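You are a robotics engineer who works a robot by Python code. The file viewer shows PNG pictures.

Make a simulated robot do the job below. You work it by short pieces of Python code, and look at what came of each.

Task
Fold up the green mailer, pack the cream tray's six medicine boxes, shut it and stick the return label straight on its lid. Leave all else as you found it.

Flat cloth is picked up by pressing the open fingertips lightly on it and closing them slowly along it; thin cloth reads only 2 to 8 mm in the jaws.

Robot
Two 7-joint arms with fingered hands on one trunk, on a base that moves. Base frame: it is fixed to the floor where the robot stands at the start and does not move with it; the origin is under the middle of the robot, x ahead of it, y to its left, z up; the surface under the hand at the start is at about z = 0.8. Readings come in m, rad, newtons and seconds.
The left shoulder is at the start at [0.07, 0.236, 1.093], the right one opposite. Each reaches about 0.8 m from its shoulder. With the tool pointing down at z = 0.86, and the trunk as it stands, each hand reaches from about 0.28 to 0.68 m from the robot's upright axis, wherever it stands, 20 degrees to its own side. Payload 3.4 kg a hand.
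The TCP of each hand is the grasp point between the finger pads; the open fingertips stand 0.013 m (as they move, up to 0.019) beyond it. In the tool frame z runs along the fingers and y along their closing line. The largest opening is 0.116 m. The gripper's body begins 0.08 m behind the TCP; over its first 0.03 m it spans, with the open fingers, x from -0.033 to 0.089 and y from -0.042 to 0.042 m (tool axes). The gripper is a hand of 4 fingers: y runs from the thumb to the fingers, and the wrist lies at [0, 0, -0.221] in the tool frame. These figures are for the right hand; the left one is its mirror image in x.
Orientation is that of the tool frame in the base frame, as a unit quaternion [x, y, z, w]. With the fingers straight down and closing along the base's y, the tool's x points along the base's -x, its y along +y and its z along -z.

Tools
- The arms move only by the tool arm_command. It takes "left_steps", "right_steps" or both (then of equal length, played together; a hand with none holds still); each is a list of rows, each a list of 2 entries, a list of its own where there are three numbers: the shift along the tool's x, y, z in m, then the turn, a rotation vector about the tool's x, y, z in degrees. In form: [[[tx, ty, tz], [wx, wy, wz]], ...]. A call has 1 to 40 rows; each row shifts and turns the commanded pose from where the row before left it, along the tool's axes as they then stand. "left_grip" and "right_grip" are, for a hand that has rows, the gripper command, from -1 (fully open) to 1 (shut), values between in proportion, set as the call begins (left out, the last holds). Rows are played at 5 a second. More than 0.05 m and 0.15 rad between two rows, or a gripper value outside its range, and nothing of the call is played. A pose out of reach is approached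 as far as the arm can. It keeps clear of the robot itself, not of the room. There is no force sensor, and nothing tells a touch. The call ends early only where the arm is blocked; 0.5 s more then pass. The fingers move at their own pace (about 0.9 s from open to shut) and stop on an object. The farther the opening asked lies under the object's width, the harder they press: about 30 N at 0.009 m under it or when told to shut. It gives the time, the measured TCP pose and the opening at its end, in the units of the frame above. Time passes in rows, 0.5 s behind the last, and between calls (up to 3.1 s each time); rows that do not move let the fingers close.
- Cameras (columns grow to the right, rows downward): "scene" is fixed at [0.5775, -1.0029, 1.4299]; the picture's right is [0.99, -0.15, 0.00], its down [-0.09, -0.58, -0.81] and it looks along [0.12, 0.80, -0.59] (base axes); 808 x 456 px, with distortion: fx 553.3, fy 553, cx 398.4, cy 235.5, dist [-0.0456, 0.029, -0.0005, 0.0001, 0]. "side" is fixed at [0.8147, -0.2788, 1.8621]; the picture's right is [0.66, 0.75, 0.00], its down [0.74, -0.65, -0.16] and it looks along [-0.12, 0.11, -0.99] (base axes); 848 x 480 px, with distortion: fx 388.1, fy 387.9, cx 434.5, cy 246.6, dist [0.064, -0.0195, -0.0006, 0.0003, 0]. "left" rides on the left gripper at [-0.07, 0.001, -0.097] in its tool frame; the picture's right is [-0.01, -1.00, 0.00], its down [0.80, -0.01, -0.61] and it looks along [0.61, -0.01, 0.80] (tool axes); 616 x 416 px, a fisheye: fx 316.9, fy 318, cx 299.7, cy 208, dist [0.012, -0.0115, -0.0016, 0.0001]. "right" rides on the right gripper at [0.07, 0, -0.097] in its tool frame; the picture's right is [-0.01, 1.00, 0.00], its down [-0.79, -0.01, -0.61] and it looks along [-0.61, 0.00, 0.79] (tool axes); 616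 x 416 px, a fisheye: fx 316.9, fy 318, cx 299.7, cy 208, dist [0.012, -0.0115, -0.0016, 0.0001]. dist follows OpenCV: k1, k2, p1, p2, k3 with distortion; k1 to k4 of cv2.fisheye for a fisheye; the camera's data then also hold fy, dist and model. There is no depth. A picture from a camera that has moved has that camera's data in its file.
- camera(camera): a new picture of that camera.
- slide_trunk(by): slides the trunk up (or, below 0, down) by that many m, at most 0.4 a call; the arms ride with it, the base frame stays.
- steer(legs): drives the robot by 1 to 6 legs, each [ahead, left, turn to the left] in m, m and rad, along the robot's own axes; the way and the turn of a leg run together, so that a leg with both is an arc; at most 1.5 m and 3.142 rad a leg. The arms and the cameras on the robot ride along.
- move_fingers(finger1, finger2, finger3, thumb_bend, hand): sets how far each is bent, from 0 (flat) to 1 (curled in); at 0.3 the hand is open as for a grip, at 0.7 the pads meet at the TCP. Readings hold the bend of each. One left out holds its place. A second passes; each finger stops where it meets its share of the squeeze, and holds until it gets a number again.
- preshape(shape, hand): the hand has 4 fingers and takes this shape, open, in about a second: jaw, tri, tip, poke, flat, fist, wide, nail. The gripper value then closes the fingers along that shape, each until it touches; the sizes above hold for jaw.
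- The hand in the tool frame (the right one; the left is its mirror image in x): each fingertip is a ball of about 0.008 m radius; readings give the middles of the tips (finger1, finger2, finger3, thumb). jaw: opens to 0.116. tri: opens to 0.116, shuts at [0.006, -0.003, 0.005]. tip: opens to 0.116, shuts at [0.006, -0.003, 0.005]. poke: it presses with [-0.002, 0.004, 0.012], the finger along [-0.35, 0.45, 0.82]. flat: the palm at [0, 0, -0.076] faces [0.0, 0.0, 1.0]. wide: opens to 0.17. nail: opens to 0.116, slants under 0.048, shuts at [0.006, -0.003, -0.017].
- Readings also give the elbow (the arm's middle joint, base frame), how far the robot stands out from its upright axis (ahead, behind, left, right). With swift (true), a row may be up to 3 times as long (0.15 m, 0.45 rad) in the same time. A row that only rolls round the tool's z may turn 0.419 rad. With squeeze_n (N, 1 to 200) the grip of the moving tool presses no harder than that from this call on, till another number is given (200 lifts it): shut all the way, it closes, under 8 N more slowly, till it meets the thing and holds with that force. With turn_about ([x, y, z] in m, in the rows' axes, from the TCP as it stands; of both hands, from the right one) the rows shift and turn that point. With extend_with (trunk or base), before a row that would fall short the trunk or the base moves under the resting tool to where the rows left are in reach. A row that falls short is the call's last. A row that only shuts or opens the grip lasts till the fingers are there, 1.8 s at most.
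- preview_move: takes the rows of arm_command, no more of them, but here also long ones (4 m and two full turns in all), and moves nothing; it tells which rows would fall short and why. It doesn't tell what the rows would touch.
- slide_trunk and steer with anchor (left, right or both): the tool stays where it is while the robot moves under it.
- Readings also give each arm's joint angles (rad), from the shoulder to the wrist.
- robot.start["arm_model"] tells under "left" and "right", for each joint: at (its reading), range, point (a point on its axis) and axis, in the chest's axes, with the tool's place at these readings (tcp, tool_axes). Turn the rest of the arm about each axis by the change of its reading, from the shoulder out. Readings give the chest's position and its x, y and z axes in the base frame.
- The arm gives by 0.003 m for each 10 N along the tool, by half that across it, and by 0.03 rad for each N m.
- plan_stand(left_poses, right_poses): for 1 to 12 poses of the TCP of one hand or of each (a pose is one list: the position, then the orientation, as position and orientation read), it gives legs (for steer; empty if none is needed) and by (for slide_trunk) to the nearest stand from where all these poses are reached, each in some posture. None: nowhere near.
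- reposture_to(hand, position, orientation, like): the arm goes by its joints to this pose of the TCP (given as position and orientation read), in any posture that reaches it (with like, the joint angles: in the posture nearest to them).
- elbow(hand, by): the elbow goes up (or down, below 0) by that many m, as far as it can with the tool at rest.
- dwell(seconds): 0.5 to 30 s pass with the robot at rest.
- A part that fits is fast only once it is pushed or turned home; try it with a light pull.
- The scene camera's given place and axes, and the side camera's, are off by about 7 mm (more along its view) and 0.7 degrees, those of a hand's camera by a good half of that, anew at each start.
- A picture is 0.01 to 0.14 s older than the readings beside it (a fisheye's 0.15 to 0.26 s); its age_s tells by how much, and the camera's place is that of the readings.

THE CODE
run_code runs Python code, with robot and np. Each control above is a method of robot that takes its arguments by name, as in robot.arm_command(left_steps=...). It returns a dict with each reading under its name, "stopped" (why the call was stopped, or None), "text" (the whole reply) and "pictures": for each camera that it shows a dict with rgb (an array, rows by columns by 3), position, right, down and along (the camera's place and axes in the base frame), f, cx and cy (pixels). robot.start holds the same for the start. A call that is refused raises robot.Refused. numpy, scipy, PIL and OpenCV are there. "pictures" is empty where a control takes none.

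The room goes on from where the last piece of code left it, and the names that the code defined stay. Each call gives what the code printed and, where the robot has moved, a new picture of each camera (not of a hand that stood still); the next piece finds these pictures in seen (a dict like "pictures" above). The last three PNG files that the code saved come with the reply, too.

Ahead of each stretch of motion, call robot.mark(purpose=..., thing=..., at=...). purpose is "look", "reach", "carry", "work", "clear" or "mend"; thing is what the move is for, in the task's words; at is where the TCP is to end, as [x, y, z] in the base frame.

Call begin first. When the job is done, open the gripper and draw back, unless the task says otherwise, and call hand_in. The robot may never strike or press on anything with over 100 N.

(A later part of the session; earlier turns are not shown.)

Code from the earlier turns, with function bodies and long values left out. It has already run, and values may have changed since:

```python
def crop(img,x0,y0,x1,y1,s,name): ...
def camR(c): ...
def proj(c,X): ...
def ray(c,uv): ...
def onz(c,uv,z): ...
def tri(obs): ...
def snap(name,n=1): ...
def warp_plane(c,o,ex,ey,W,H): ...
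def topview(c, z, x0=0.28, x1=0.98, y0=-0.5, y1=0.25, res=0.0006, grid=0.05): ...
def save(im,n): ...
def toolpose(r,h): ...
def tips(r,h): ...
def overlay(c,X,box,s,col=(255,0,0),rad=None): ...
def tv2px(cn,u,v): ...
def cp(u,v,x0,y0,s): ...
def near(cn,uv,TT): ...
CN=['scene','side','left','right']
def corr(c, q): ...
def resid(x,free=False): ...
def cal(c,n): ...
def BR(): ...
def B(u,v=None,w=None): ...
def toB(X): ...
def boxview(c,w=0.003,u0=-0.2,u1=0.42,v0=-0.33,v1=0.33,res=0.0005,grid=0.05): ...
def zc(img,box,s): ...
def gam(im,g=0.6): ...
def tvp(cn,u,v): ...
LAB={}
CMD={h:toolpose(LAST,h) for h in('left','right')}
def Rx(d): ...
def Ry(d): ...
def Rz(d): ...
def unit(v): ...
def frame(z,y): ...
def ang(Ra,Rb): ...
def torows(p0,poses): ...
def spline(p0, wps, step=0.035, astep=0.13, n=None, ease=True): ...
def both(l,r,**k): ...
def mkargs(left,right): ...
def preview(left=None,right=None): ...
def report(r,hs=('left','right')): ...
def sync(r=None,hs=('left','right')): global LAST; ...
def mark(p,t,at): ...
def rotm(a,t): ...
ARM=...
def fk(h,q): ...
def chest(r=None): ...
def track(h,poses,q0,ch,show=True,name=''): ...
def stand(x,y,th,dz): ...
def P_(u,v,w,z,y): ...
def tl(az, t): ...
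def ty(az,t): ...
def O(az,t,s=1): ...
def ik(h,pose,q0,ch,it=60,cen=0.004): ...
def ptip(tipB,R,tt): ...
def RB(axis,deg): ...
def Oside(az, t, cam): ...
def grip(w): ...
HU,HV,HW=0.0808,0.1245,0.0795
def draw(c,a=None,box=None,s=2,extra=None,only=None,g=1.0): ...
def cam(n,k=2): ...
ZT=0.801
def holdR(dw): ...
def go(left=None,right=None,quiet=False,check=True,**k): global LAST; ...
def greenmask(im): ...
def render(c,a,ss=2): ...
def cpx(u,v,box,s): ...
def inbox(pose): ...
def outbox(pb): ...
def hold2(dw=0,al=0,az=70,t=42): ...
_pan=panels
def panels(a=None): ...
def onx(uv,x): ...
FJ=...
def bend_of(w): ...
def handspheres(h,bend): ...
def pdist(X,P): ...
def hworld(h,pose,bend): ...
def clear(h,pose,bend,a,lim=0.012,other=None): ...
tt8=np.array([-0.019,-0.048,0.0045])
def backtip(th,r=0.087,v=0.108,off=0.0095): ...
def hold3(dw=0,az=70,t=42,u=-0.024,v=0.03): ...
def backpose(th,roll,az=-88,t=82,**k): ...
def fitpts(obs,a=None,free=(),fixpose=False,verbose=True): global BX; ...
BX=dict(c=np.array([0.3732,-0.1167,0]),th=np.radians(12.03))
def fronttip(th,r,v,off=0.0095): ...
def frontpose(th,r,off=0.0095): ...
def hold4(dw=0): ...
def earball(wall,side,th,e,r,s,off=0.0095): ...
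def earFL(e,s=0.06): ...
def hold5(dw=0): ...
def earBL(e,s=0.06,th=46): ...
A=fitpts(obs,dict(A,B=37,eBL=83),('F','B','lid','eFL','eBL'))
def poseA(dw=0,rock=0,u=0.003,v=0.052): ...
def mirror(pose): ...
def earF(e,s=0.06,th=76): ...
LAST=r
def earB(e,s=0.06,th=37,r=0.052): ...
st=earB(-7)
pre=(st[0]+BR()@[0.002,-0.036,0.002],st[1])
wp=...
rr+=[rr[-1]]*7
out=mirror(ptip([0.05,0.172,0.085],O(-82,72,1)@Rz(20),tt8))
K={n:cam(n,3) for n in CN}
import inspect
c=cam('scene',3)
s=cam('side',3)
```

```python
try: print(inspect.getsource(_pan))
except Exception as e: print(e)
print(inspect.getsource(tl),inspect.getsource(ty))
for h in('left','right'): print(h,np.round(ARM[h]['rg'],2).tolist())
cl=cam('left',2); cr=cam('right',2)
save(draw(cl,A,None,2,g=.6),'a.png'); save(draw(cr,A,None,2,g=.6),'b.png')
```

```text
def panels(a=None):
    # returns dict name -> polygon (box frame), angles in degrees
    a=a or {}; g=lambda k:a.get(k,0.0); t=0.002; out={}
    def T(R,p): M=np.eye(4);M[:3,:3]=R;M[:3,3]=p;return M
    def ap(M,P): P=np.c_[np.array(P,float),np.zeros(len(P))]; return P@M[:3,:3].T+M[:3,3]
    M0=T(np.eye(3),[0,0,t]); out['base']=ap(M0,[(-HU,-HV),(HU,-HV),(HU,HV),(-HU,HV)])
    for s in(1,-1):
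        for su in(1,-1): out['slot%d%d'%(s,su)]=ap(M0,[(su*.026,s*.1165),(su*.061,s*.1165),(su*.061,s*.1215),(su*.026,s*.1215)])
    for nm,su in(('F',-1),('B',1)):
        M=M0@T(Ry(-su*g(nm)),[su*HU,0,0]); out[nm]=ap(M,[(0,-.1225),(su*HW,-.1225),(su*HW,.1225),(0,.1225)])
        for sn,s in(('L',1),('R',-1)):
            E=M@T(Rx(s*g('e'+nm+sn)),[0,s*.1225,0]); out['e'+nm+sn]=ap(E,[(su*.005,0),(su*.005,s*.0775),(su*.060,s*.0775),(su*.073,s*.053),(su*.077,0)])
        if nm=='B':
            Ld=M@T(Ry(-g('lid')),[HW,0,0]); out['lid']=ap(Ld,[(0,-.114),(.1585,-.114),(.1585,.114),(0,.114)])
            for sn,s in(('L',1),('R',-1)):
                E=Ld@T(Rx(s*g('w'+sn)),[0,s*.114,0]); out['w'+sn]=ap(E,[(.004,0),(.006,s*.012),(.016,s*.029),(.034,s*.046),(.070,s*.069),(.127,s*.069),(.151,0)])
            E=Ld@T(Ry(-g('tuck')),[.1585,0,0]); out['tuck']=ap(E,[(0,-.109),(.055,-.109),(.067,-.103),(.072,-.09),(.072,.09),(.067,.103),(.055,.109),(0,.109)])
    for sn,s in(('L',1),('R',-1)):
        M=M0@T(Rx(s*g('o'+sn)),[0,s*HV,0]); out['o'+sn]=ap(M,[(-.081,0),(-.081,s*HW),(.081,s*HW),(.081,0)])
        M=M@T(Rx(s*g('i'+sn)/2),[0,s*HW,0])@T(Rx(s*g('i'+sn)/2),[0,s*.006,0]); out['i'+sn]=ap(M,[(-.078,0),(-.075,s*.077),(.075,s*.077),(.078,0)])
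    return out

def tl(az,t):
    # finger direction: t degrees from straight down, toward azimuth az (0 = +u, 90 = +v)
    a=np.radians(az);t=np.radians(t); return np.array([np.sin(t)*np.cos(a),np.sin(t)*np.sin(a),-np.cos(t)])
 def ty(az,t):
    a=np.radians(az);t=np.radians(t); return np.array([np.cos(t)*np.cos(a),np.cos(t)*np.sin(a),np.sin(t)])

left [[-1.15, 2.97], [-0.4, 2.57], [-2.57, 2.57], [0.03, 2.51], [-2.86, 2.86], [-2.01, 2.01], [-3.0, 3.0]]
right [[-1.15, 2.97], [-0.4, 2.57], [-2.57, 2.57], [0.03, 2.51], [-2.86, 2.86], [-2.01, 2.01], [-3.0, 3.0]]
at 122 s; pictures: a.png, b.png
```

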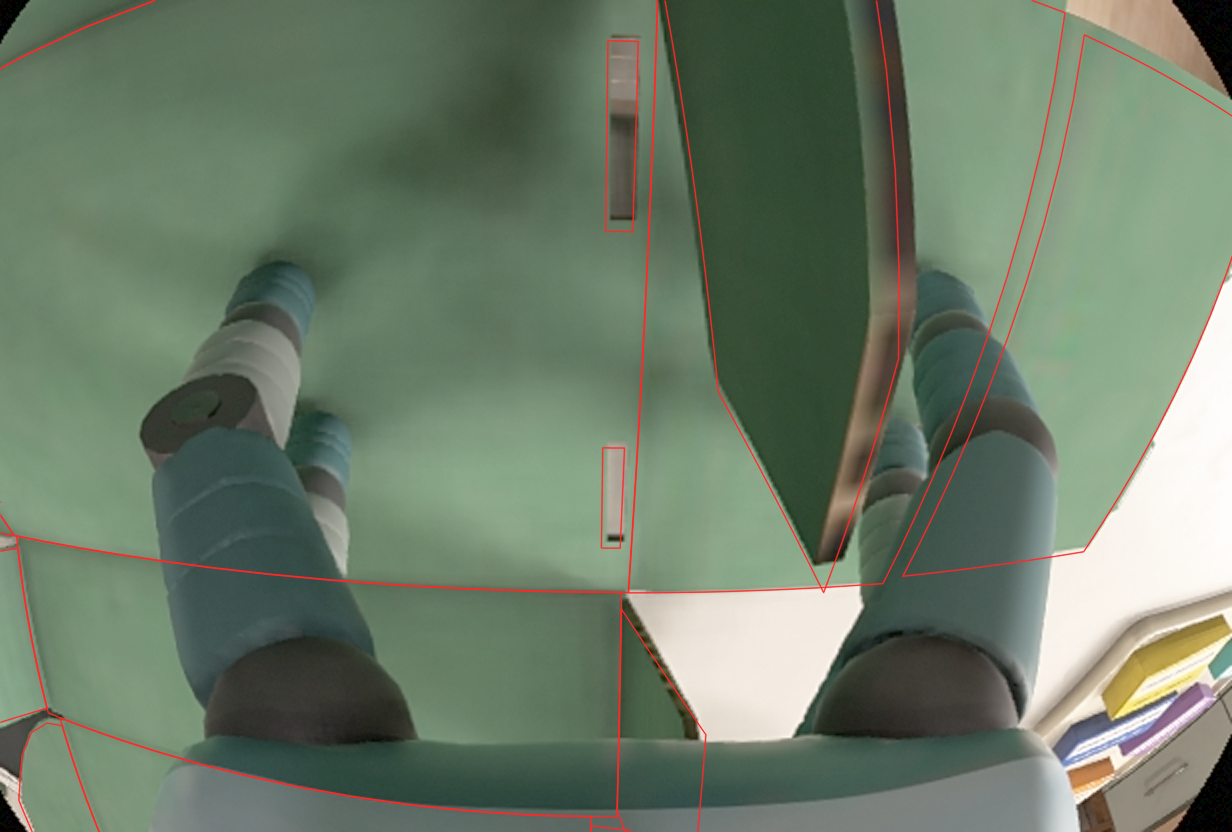

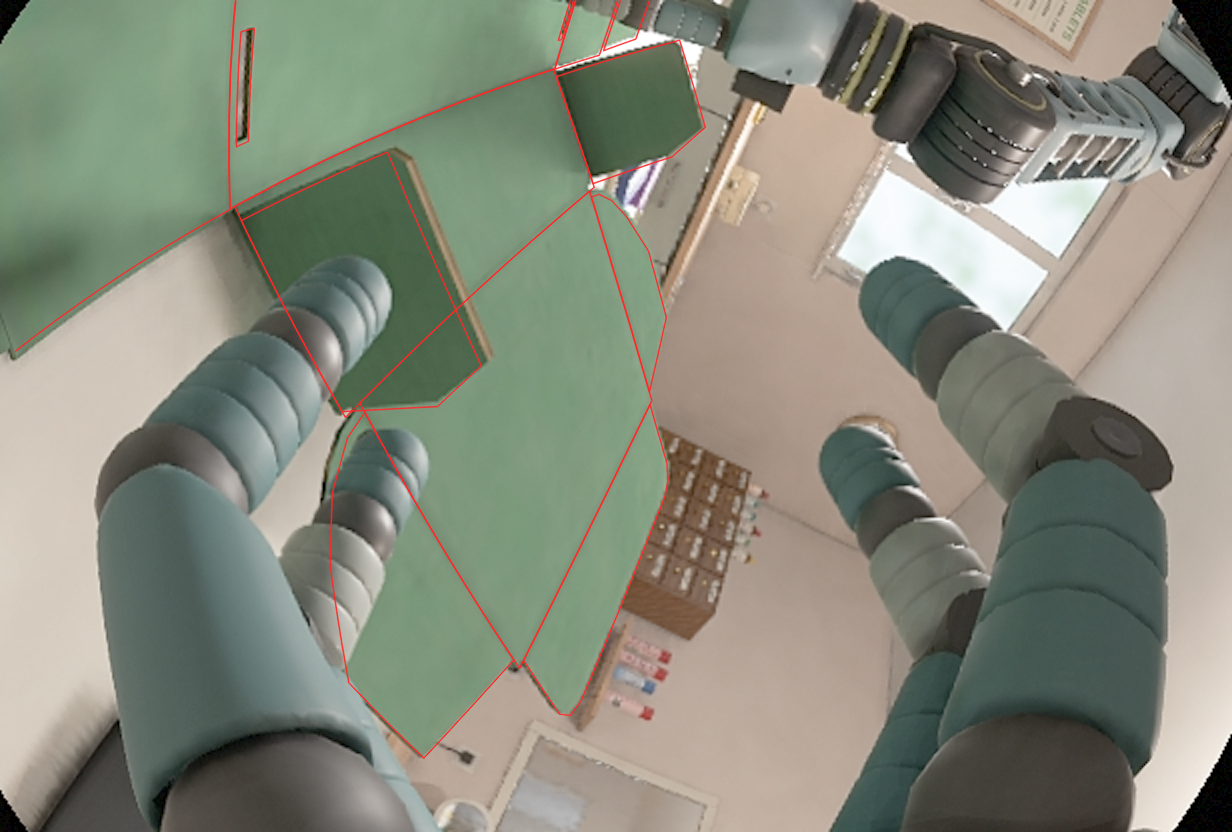

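```python
print([k for k in robot.start.keys()])
def wallpt(wall,th,r,s,v):
    su=-1 if wall=='F' else 1; t=np.radians(th)
    d=np.array([su*np.cos(t),0,np.sin(t)]); n=np.array([-su*np.sin(t),0,np.cos(t)])
    return np.array([su*HU,v,.002])+r*d+s*n
t3R=np.array([-.019,-.048,.0045])
def eartop(th,el,r=.0826,s=.040,v=-.113,az=84,t=84):
    R=O(az,t,1)@Rz(90-el)
    return ptip(wallpt('B',th,r,s,v),R,t3R)
p=eartop(37,52); print(np.round(inbox(p)[1],2), np.round(inbox(CMD['right'])[1],2))
print(np.round(toB(tips(LAST,'right')),3))
Lh=('left',toolpose(LAST,'left'),0.3)
wps=[eartop(37,56,r=.096,v=-.142),eartop(37,54,r=.094,v=-.114)]
pre=spline(CMD['right'],wps,step=.025)
for p in pre: print(np.round(toB(p[0]),3),clear('right',p,.43,A,.012))
for th,el in[(37,54),(50,64),(62,74),(75,84),(87,92)]:
    a=dict(A,B=th,lid=0); p=eartop(th,el)
    print(th,np.round(toB(p[0]),3),clear('right',p,.43,a,.012,Lh),'| L:',clear('left',Lh[1],.3,{k:v for k,v in a.items()},.005))
track('right',pre+[eartop(th,el) for th,el in[(37,54),(50,64),(62,74),(75,84),(87,92)]],LAST['right_joint angles'],chest());
```

```text
['stopped', 'text', 't', 'left_position', 'left_orientation', 'left_width', 'left_shape', 'left_bend', 'left_fingertips', 'left_joint angles', 'left_elbow', 'right_position', 'right_orientation', 'right_width', 'right_shape', 'right_bend', 'right_fingertips', 'right_joint angles', 'right_elbow', 'trunk travel left (down, up)', 'robot x, y, heading', 'stands out', 'chest position', 'chest axes', 'pictures', 'arm_model']
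[[-0.78  0.62  0.1 ]
 [ 0.15  0.02  0.99]
 [ 0.61  0.78 -0.1 ]] [[-0.95 -0.3   0.13]
 [ 0.03  0.34  0.94]
 [-0.33  0.89 -0.31]]
[[ 0.02  -0.139  0.17 ]
 [ 0.057 -0.14   0.181]
 [ 0.084 -0.172  0.096]
 [ 0.049 -0.171  0.084]]
[ 0.066 -0.163  0.137] 
[ 0.087 -0.165  0.139] 
[ 0.104 -0.166  0.14 ] 
[ 0.118 -0.164  0.141] 
[ 0.129 -0.161  0.142] 
[ 0.137 -0.157  0.142] 
[ 0.142 -0.15   0.142] 
[ 0.145 -0.142  0.142] 
[ 0.145 -0.125  0.141] eBR~f4.1 11
[ 0.145 -0.115  0.141] eBR~f4.1 6; eBR~f3.1 9
37 [ 0.136 -0.114  0.134] eBR~f4.1 -3; eBR~f3.2 -1 | L: base~f1.tip -2; base~f2.tip -2; eFL~f4.0 5; oL~f4.tip -2; oL~f3.tip -2; table~f1.tip -0
50 [ 0.107 -0.113  0.143] eBR~f4.1 -1; eBR~f3.2 -0 | L: base~f1.tip -2; base~f2.tip -2; eFL~f4.0 5; oL~f4.tip -2; oL~f3.tip -2; table~f1.tip -0
62 [ 0.079 -0.112  0.145] eBR~f3.2 0; eBR~f3.1 0 | L: base~f1.tip -2; base~f2.tip -2; eFL~f4.0 5; oL~f4.tip -2; oL~f3.tip -2; table~f1.tip -0
75 [ 0.05  -0.111  0.142] eBR~f3.2 1; eBR~f3.1 1 | L: base~f1.tip -2; base~f2.tip -2; eFL~f4.0 5; eBL~f3.0 3; oL~f4.tip -2; oL~f3.tip -2; table~f1.tip -0
87 [ 0.025 -0.11   0.134] eBR~f3.2 1; eBR~f3.1 1 | L: base~f1.tip -2; base~f2.tip -2; eFL~f4.0 5; oL~f4.tip -2; oL~f3.tip -2; table~f1.tip -0
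 right maxerr 0.000 0.00 q [ 0.6   0.95 -1.03  1.6  -0.45  0.91  1.27] margin [1.75 0.98 1.38 0.81 2.23 0.73 1.07] elbow [ 0.21 -0.61  1.05]
at 122 s; pictures: none, as the robot has not moved
```

```python
wps=[eartop(37,50,r=.098,s=.043,v=-.146),eartop(37,44,r=.096,s=.043,v=-.113)]
arc=[eartop(th,el,s=.043,r=.082) for th,el in[(38,44),(50,57),(62,70),(75,82)]]
mark('reach','green mailer back wall',wps[-1][0])
pre=spline(CMD['right'],wps,step=.03)
print([clear('right',p,.43,A,.008) for p in pre])
go(right=pre)
mark('work','green mailer back wall',arc[-1][0])
go(right=spline(CMD['right'],arc,step=.016,astep=.1))
a=dict(A,B=75,lid=0)
c=cam('scene',2); s=cam('side',2); cl=cam('left',1)
save(draw(c,a,(130,40,430,340),3),'a.png'); save(draw(s,a,(280,50,520,260),4),'b.png'); save(draw(cl,a,None,1.5,g=.6),'c.png')
```

```text
['', '', '', '', '', '', '', '', '', '', '']
right at [ 0.5557 -0.2019  0.942 ] box [ 0.1526 -0.1134  0.141 ] err mm [-0.2  1.4 -0.3] deg 0.3 w 0.0806 q [ 0.97  0.55 -1.17  0.85 -0.43  1.21  2.11]
right at [ 0.4514 -0.2158  0.9437] box [ 0.0475 -0.1094  0.1427] err mm [-1.   1.5 -0. ] deg 0.2 w 0.0806 q [ 0.65  0.9  -1.02  1.53 -0.48  0.94  1.5 ]
at 128 s; pictures: scene, right, side, a.png, b.png, c.png
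```

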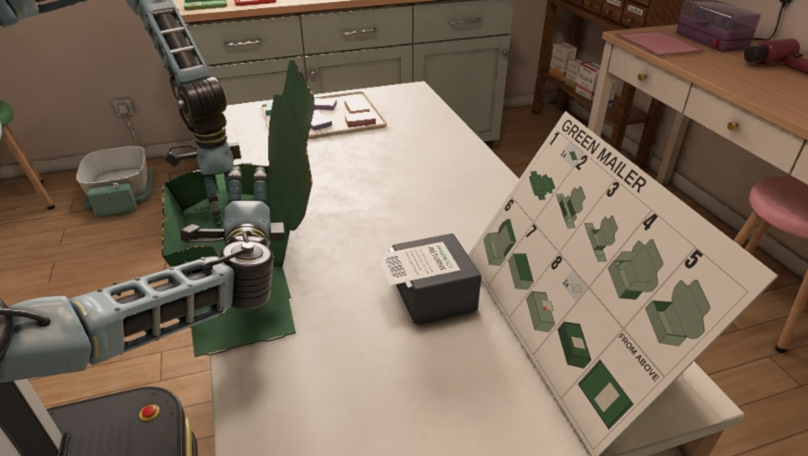

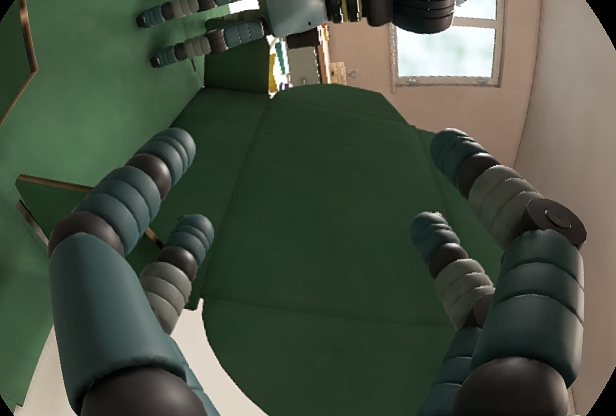

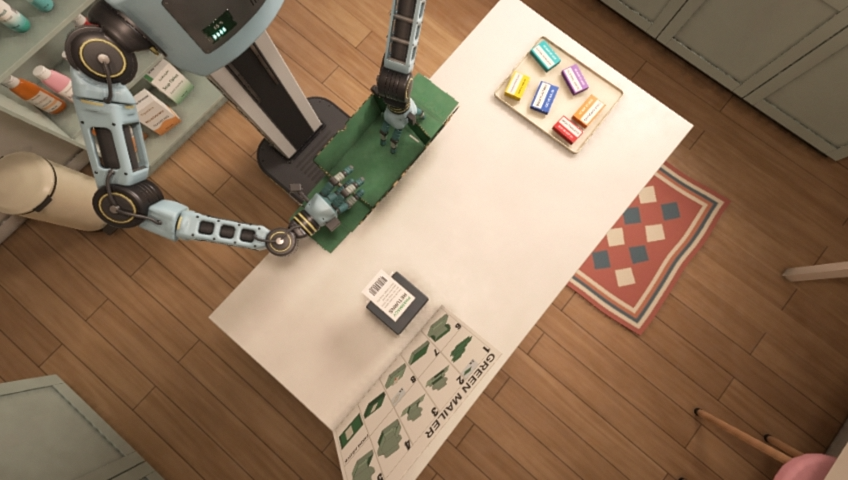

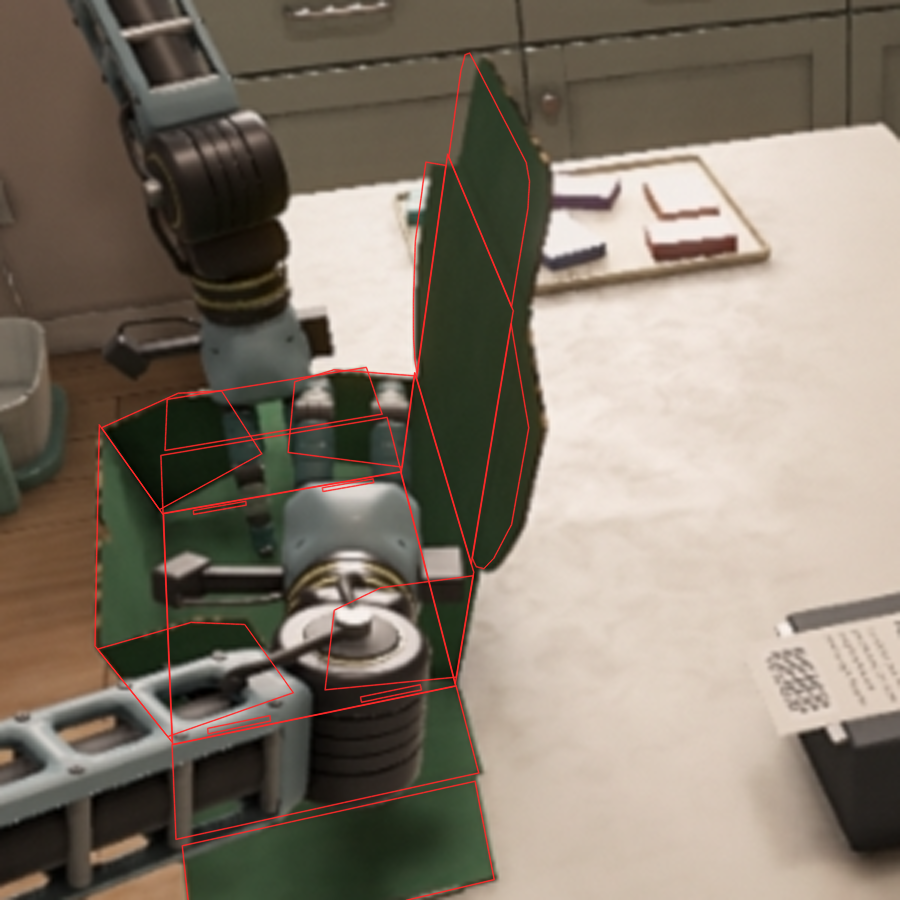

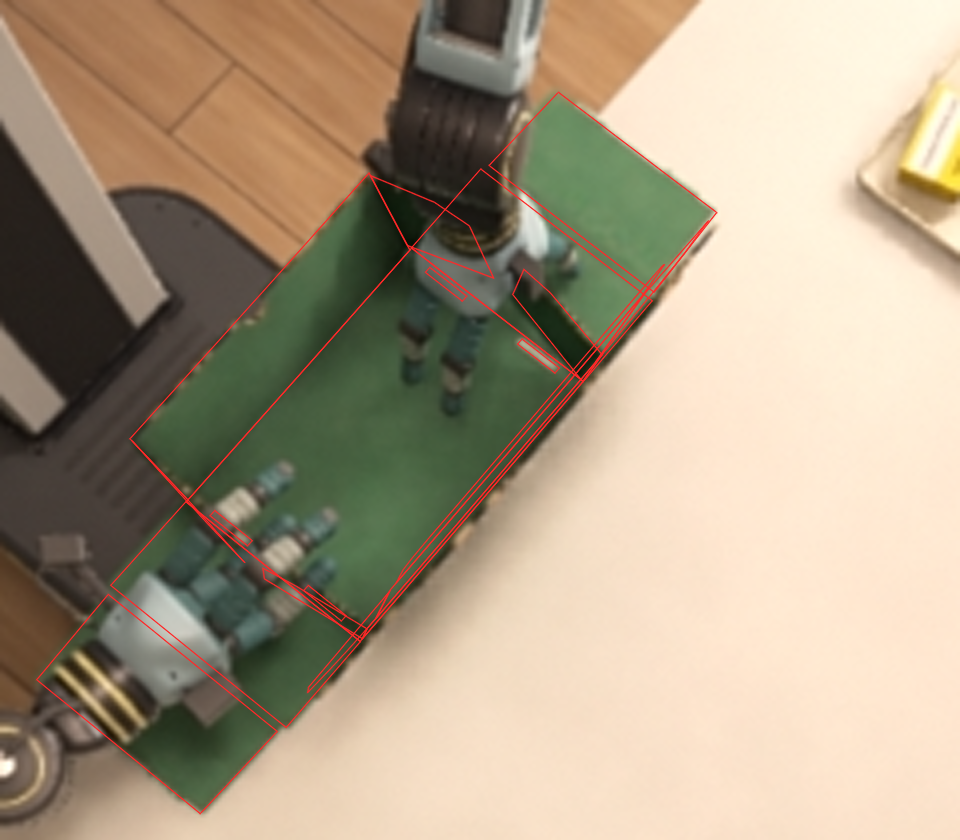

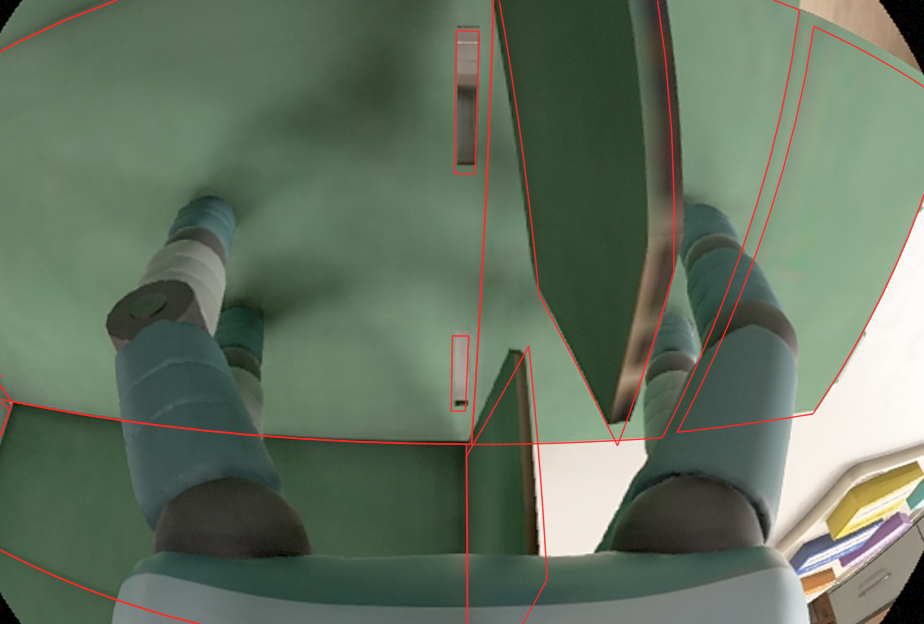

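```python
A.update(B=74,lid=-1)
mark('work','green mailer left ears',CMD['left'][0])
r=robot.move_fingers(finger3=0.12,thumb_bend=0.12,hand='left'); LAST=r
print(r['left_bend'],r['left_fingertips']); report(r,['left']); print(np.round(toB(tips(r,'left')),4))
```

```text
[0.3, 0.29, 0.12, 0.04] [[-0.019, 0.0669, 0.0037], [0.0187, 0.067, 0.0048], [0.0193, -0.0826, -0.0038], [-0.0182, -0.0821, -0.0026]]
left at [ 0.3695 -0.0018  0.8126] box [0.0031 0.1153 0.0116] err mm [ 0.  -1.7  3.9] deg 1.0 w 0.1336 q [ 1.82  0.46 -2.4   1.79 -1.46  0.82  2.78]
[[-0.0161  0.0484  0.009 ]
 [ 0.0216  0.0482  0.0079]
 [ 0.0225  0.198   0.0141]
 [-0.015   0.1975  0.0129]]
at 129 s; pictures: scene, left, side
```

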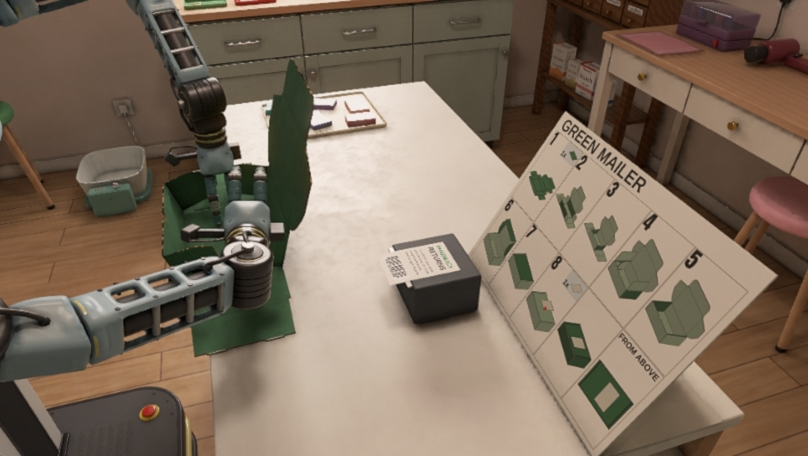

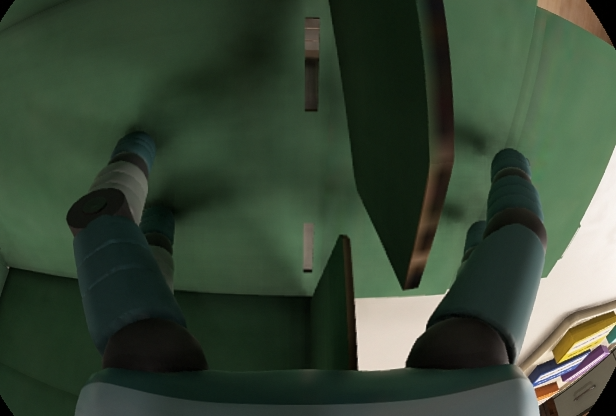

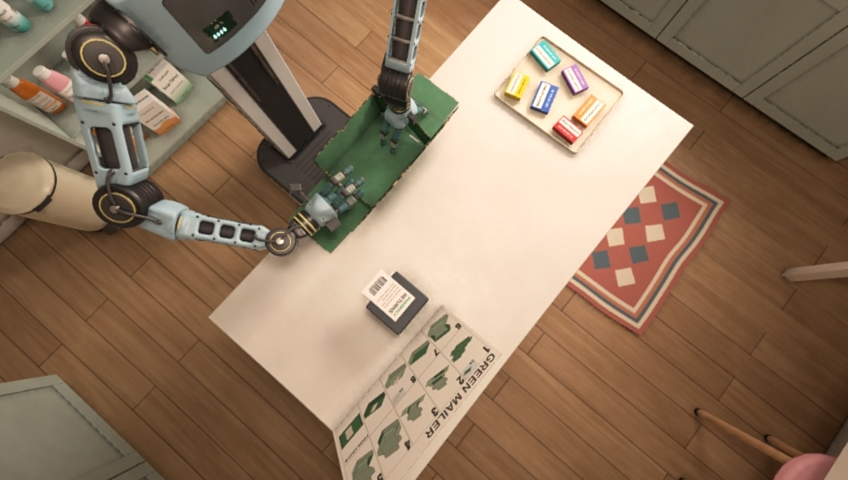

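```python
r=robot.move_fingers(finger1=0.05,finger2=0.05,finger3=0.05,thumb_bend=0.05,hand='left'); LAST=r
print(r['left_bend'],r['left_fingertips']); report(r,['left']); T=np.array(r['left_fingertips']); print(np.round(toB(tips(r,'left')),4))
zt=T[:,2].mean(); print('tip z',zt,'palm h at contact',0.0088+zt+0.076)
def poseP(dw,u=0.006,v=0.121): return (B(u,v,0.0088+zt+dw),O(-90,0,1))
if -0.011<zt<-0.005:
    mark('work','green mailer back wall',poseP(-.004)[0])
    rr=spline(CMD['right'],[eartop(81,87,s=.042,r=.082),eartop(87,92,s=.041,r=.082)],n=6)
    l=spline(CMD['left'],[poseP(.008),poseP(-.004)],n=6)
    r=go(left=l,right=rr); print(r['left_fingertips']); print(np.round(toB(tips(r,'left')),4))
    a=dict(A,B=87,F=83)
    c=cam('scene',2); s=cam('side',2); cl=cam('left',1)
    save(draw(c,a,(130,40,430,340),3),'a.png'); save(draw(s,a,(280,50,520,260),4),'b.png'); save(draw(cl,a,None,1.5,g=.6),'c.png')
```

```text
[0.05, 0.02, 0.05, 0.0] [[-0.0196, 0.0886, -0.0082], [0.019, 0.0896, -0.0097], [0.0192, -0.088, -0.0083], [-0.0176, -0.0874, -0.0082]]
left at [ 3.678e-01 -8.000e-04  8.111e-01] box [0.0016 0.1166 0.0101] err mm [-1.5 -0.5  2.4] deg 0.2 w 0.1612 q [ 1.82  0.45 -2.41  1.79 -1.46  0.82  2.78]
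[[-0.0186  0.0281  0.0183]
 [ 0.02    0.0269  0.0198]
 [ 0.0213  0.2045  0.0184]
 [-0.0155  0.2041  0.0183]]
tip z -0.0086 palm h at contact 0.0762
left at [0.3696 0.0045 0.8   ] box [ 0.0042  0.1215 -0.001 ] err mm [-1.8  0.5  2.8] deg 0.4 w 0.1628 q [ 1.7   0.54 -2.26  1.77 -1.58  0.94  2.77]
right at [ 0.4273 -0.2194  0.9344] box [ 0.0231 -0.1089  0.1334] err mm [-0.5  1.5 -0.2] deg 0.2 w 0.0806 q [ 0.56  0.95 -0.97  1.63 -0.49  0.9   1.31]
[[-0.0193, 0.089, -0.0083], [0.0187, 0.0929, -0.0122], [0.0193, -0.0903, -0.0094], [-0.0184, -0.0894, -0.0087]]
[[-0.0156  0.0327  0.0073]
 [ 0.0223  0.0285  0.0112]
 [ 0.0241  0.2117  0.0084]
 [-0.0136  0.2111  0.0077]]
at 132 s; pictures: scene, right, left, side, a.png, b.png, c.png
```

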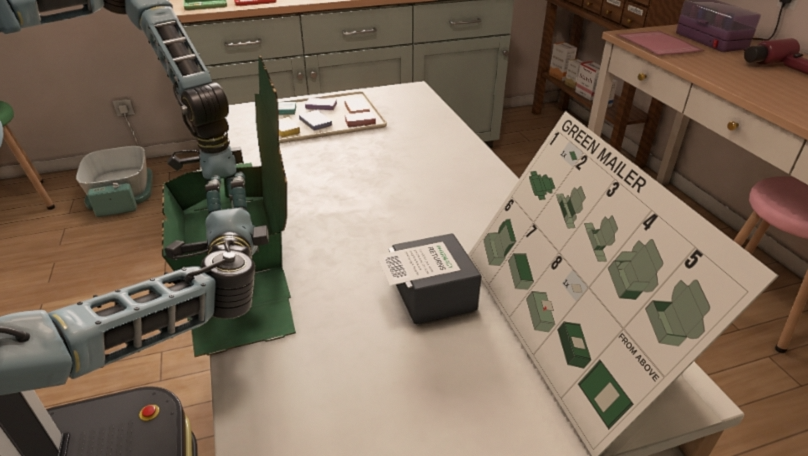

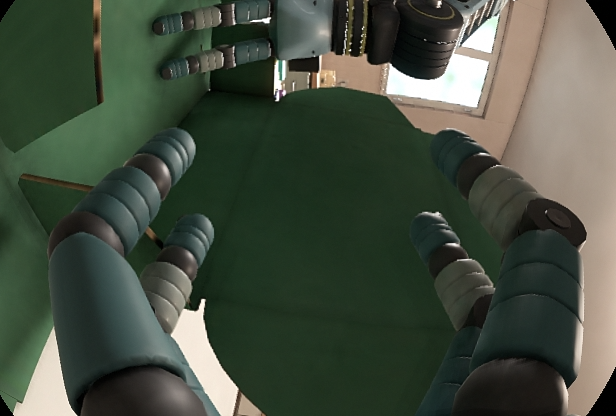

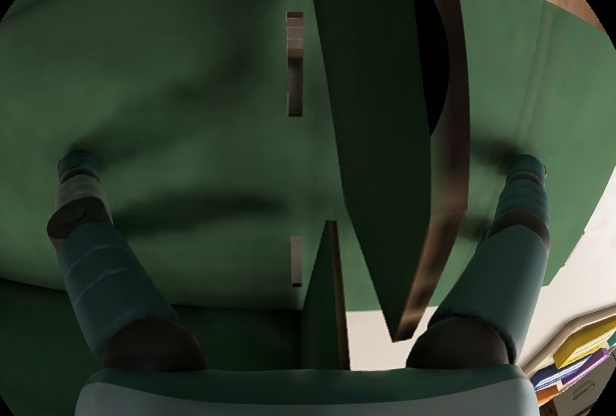

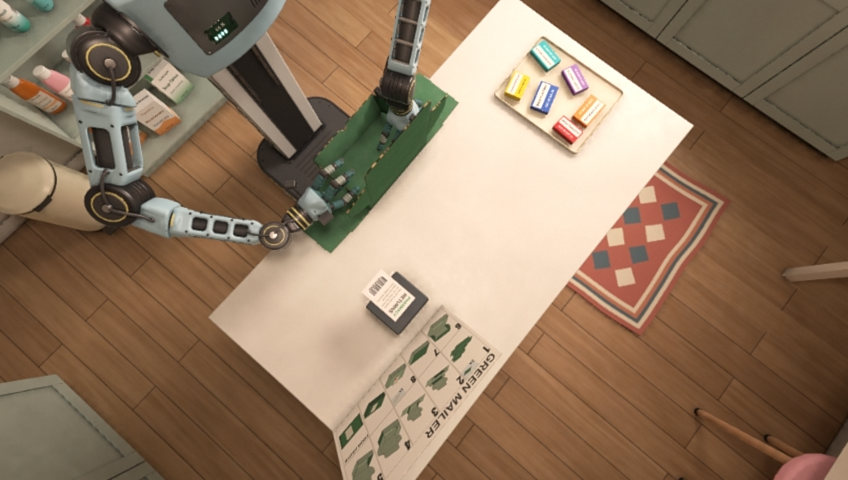

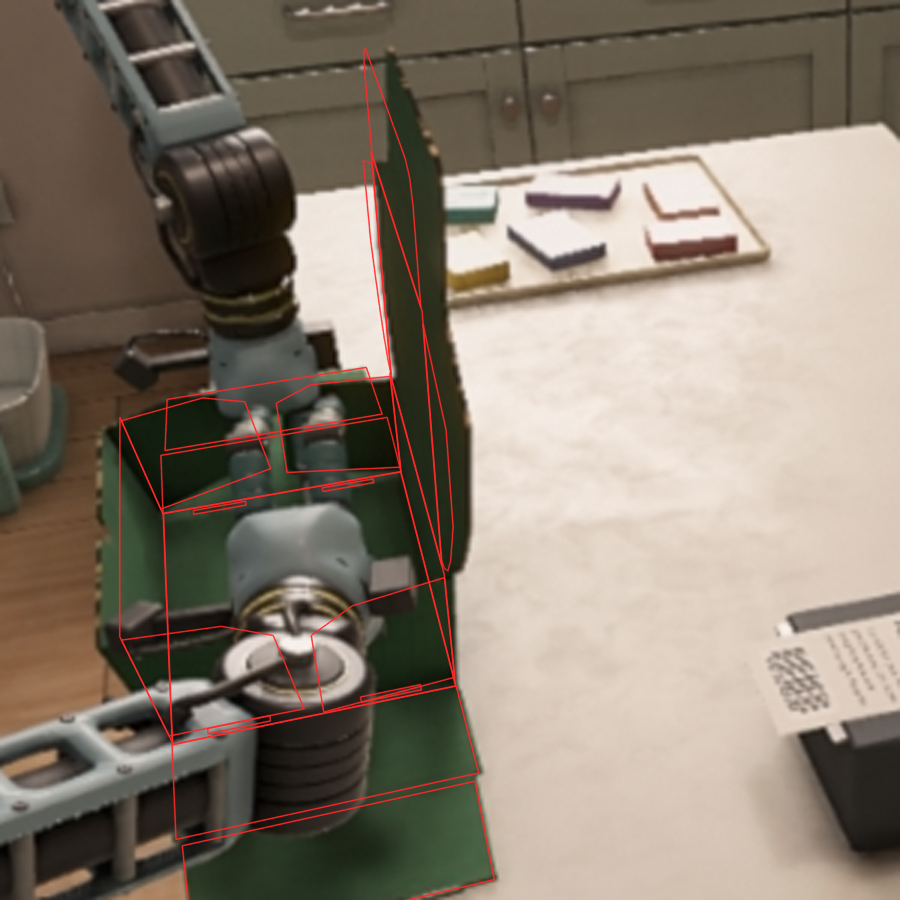

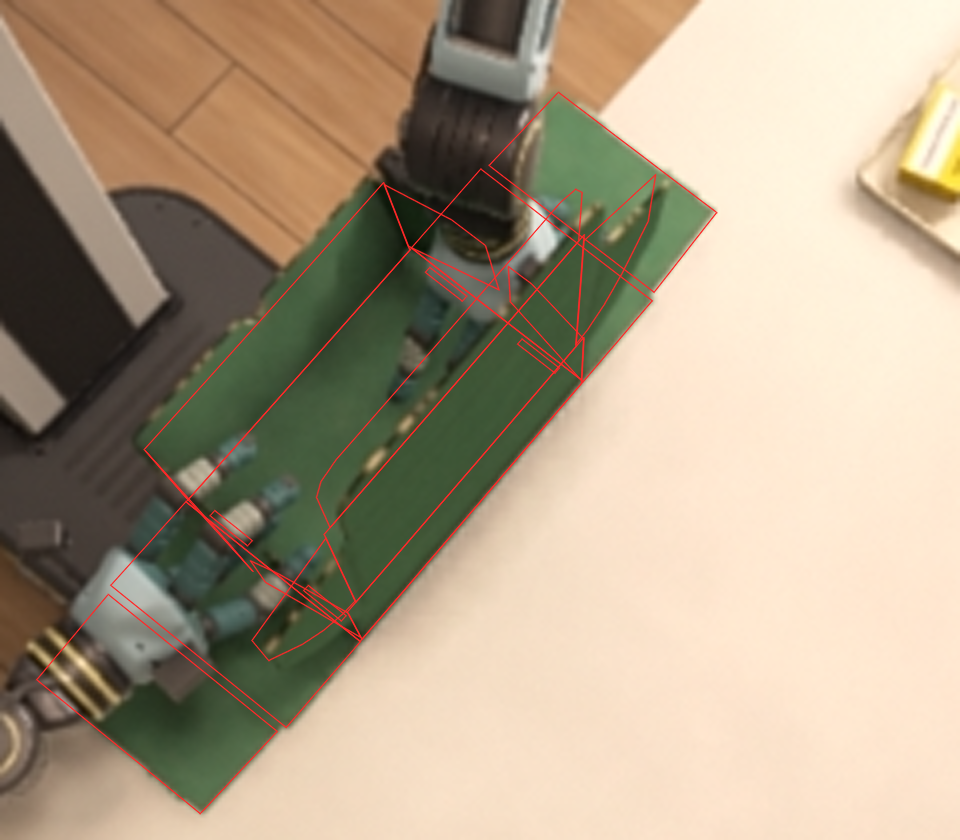

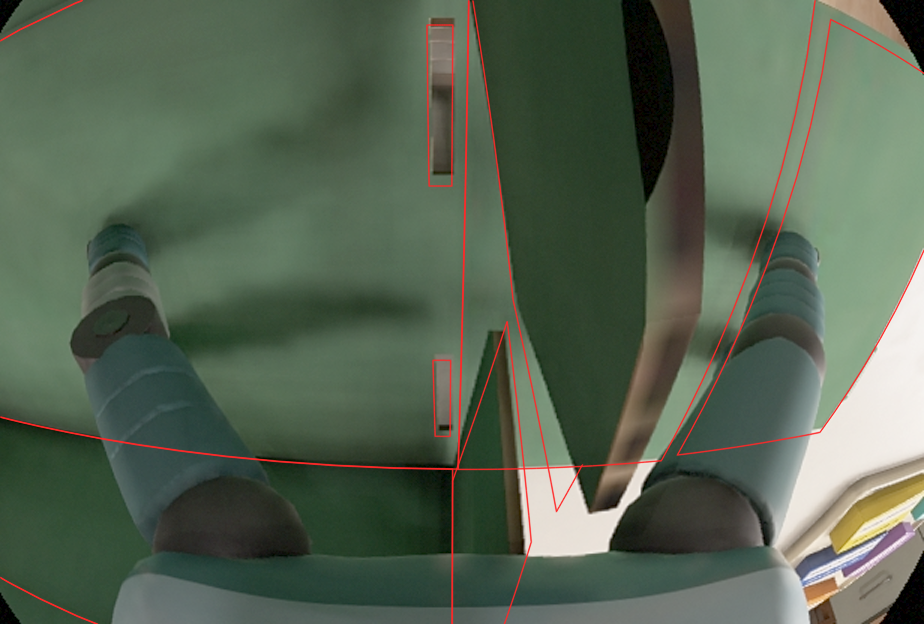

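```python
a=dict(A,B=85,F=74,lid=-1)
c=cam('scene',4); s=cam('side',3); cl=cam('left',2); cr=cam('right',3)
save(draw(c,a,(150,140,300,290),7,g=.6),'a.png'); save(draw(cr,a,(0,0,400,330),3,g=.5),'b.png'); save(draw(cl,a,None,1.5,g=.6),'c.png')
```

```text
at 132 s; pictures: a.png, b.png, c.png
```

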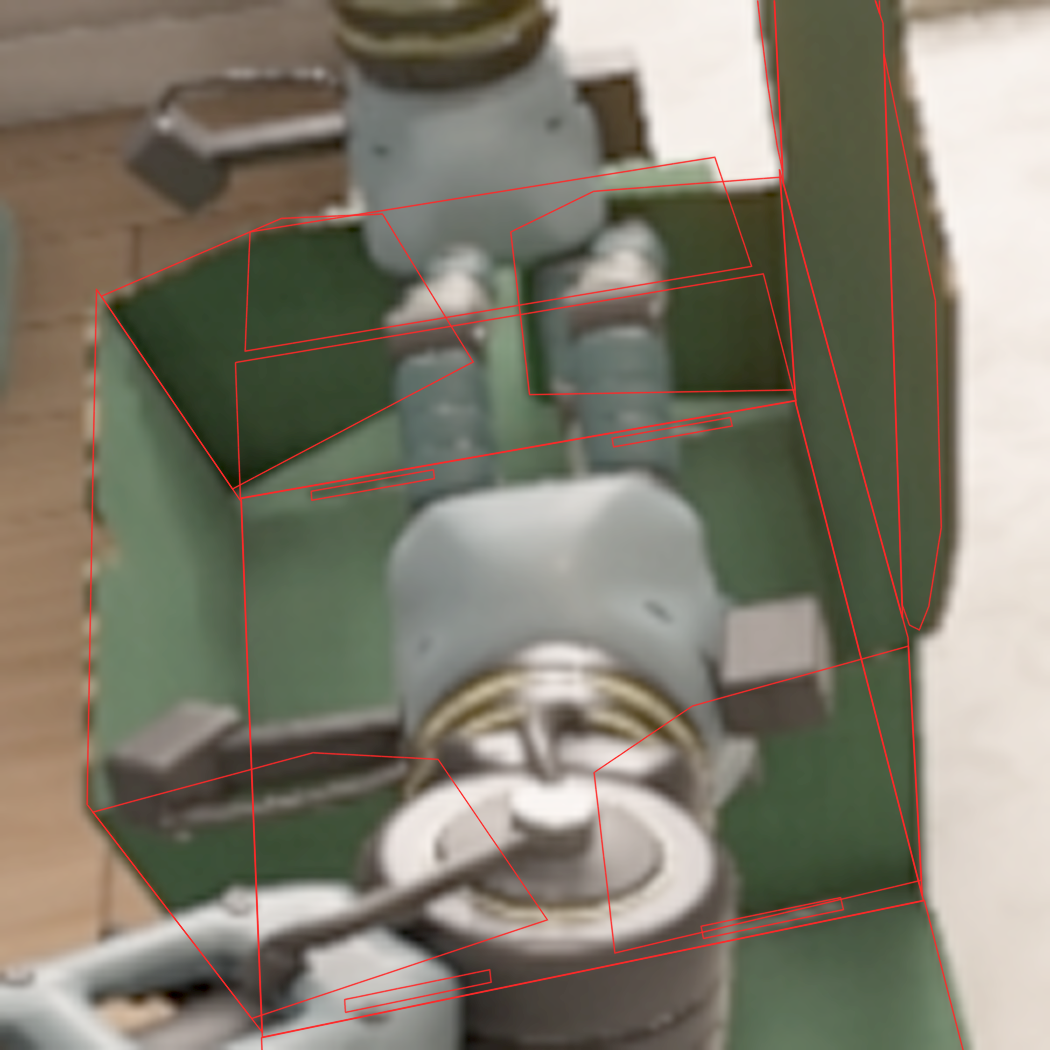

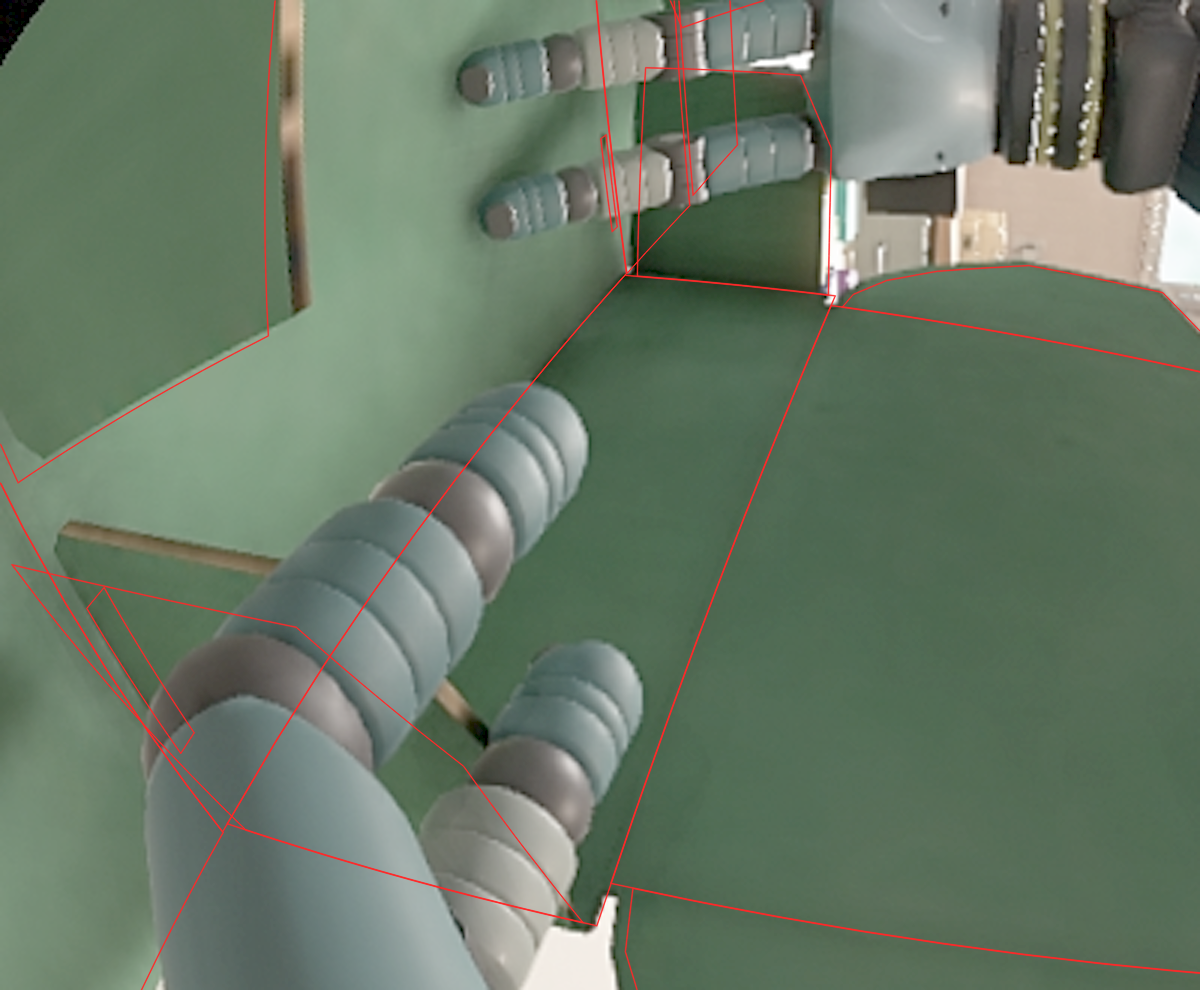

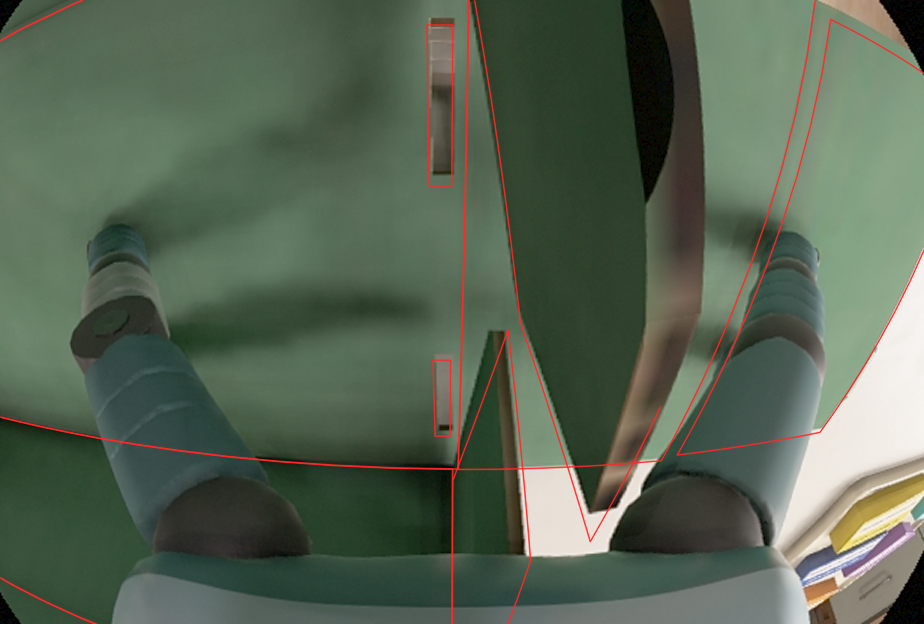

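```python
A.update(B=85,F=74,lid=-1,eBR=90)
FB=np.array([0.05,0.3,0.43,0.71]); 
if len(FJ)==3: FJ=np.r_[[[[.070,-.050],[.079,-.024],[.0885,-.0085]]],FJ]
t4R=np.array([.019,-.048,.0045])
def low(w): return np.array([0,-(w/2+.008),.005])
def sidept(s,th,r,u,off=.0095):
    t=np.radians(th); return np.array([u,s*(HV+r*np.cos(t)+off*np.sin(t)),.002+r*np.sin(t)-off*np.cos(t)])
def rl(tip,az,t,w=.116):  # right lower-back tip
    return ptip(tip,O(az,t,1),low(w)+[-.019,0,0])
fe=[ptip([-.03,-.113,.102],O(85,84,1),t4R),ptip([-.056,-.113,.099],O(86,84,1),t4R),ptip(wallpt('F',80,.0815,.042,-.113),O(86,84,1),t4R),ptip(wallpt('F',90,.081,.042,-.113),O(86,84,1),t4R)]
outp=[ptip([-.045,-.135,.100],O(86,84,1),t4R),rl([-.045,-.26,.055],82,85),rl([-.068,-.315,.02],78,86),rl([-.069,-.312,-.015],78,86)]
under=[rl([-.068,-.270,-.015],78,86)]
lift=[(8,.147,-.068,80,86),(16,.135,-.066,86,86),(26,.115,-.058,90,86),(38,.095,-.035,90,86),(52,.075,-.005,90,87),(68,.062,.015,90,90),(80,.056,.019,90,93),(89,.052,.019,90,96)]
lp=[rl(sidept(-1,th,r,u),az,t) for th,r,u,az,t in lift]
for (th,*_),p in zip(lift,lp): print(th,np.round(toB(p[0]),3),clear('right',p,.3,dict(A,oR=th,F=83,eFR=88),.010))
vert=[(B(0,-.125,.09),O(90,70,1)),(B(0,-.11,.07),O(90,35,1)),(B(0,-.122,.04),O(90,0,1))]
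q=LAST['right_joint angles']; p0=CMD['right']
for nm,w in(('fe',fe),('out',outp+under),('lift',lp),('roll',vert)):
    ps=spline(p0,w); q,o=track('right',ps,q,chest(),name=nm); p0=ps[-1]
    if nm=='out': print([clear('right',p,.3,A,.008) for p in ps])
save(topview(cam('side',4),ZT+.002,.25,.45,-.46,-.2,.0003),'a.png')
save(draw(cam('scene',4),A,(160,290,260,380),9),'b.png')
```

```text
8 [-0.087 -0.268  0.079] iR~f3.2 -3; iR~f3.1 0
16 [-0.085 -0.256  0.096] iR~f3.1 -1; iR~f3.2 -1
26 [-0.077 -0.232  0.11 ] iR~f3.tip 1; iR~f3.2 2
38 [-0.054 -0.206  0.119] iR~f4.tip 1; iR~f3.tip 2
52 [-0.024 -0.18   0.121] oR~f4.tip 1; oR~f3.tip 1; iR~f4.2 6; iR~f3.2 6
68 [-0.004 -0.162  0.122] oR~f4.tip 1; oR~f3.tip 1
80 [ 0.    -0.152  0.121] oR~f3.tip 1; oR~f4.tip 1
89 [ 0.    -0.147  0.119] eFR~f4.tip 2; eFR~f4.2 8; eBR~f3.tip 4; oR~f3.tip 1; oR~f4.tip 1
fe right maxerr 0.000 0.00 q [ 0.48  1.05 -0.97  1.75 -0.45  0.89  1.28] margin [1.6  1.39 1.6  0.65 2.39 1.11 1.67] elbow [ 0.19 -0.63  1.06]
out right maxerr 0.000 0.00 q [ 0.14  1.27 -0.95  1.51 -0.08  1.21  0.75] margin [1.29 1.15 1.61 0.72 2.44 0.67 1.72] elbow [ 0.14 -0.67  1.09]
['eFR~f4.2 -7; eFR~f4.tip -4', '', '', '', '', '', '', '', '', 'iR~f3.2 7', 'iR~f3.1 1; iR~f3.2 2']
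lift right maxerr 0.000 0.00 q [ 0.5   0.88 -0.97  1.37 -0.3   1.26  1.11] margin [1.3  1.23 1.6  0.89 2.51 0.74 1.83] elbow [ 0.2  -0.6   1.03]
roll right maxerr 0.000 0.00 q [ 1.21  0.61 -1.54  1.78 -1.9   1.46  2.73] margin [1.68 1.01 1.02 0.65 0.97 0.54 0.27] elbow [ 0.31 -0.52  1.1 ]
at 132 s; pictures: a.png, b.png
```

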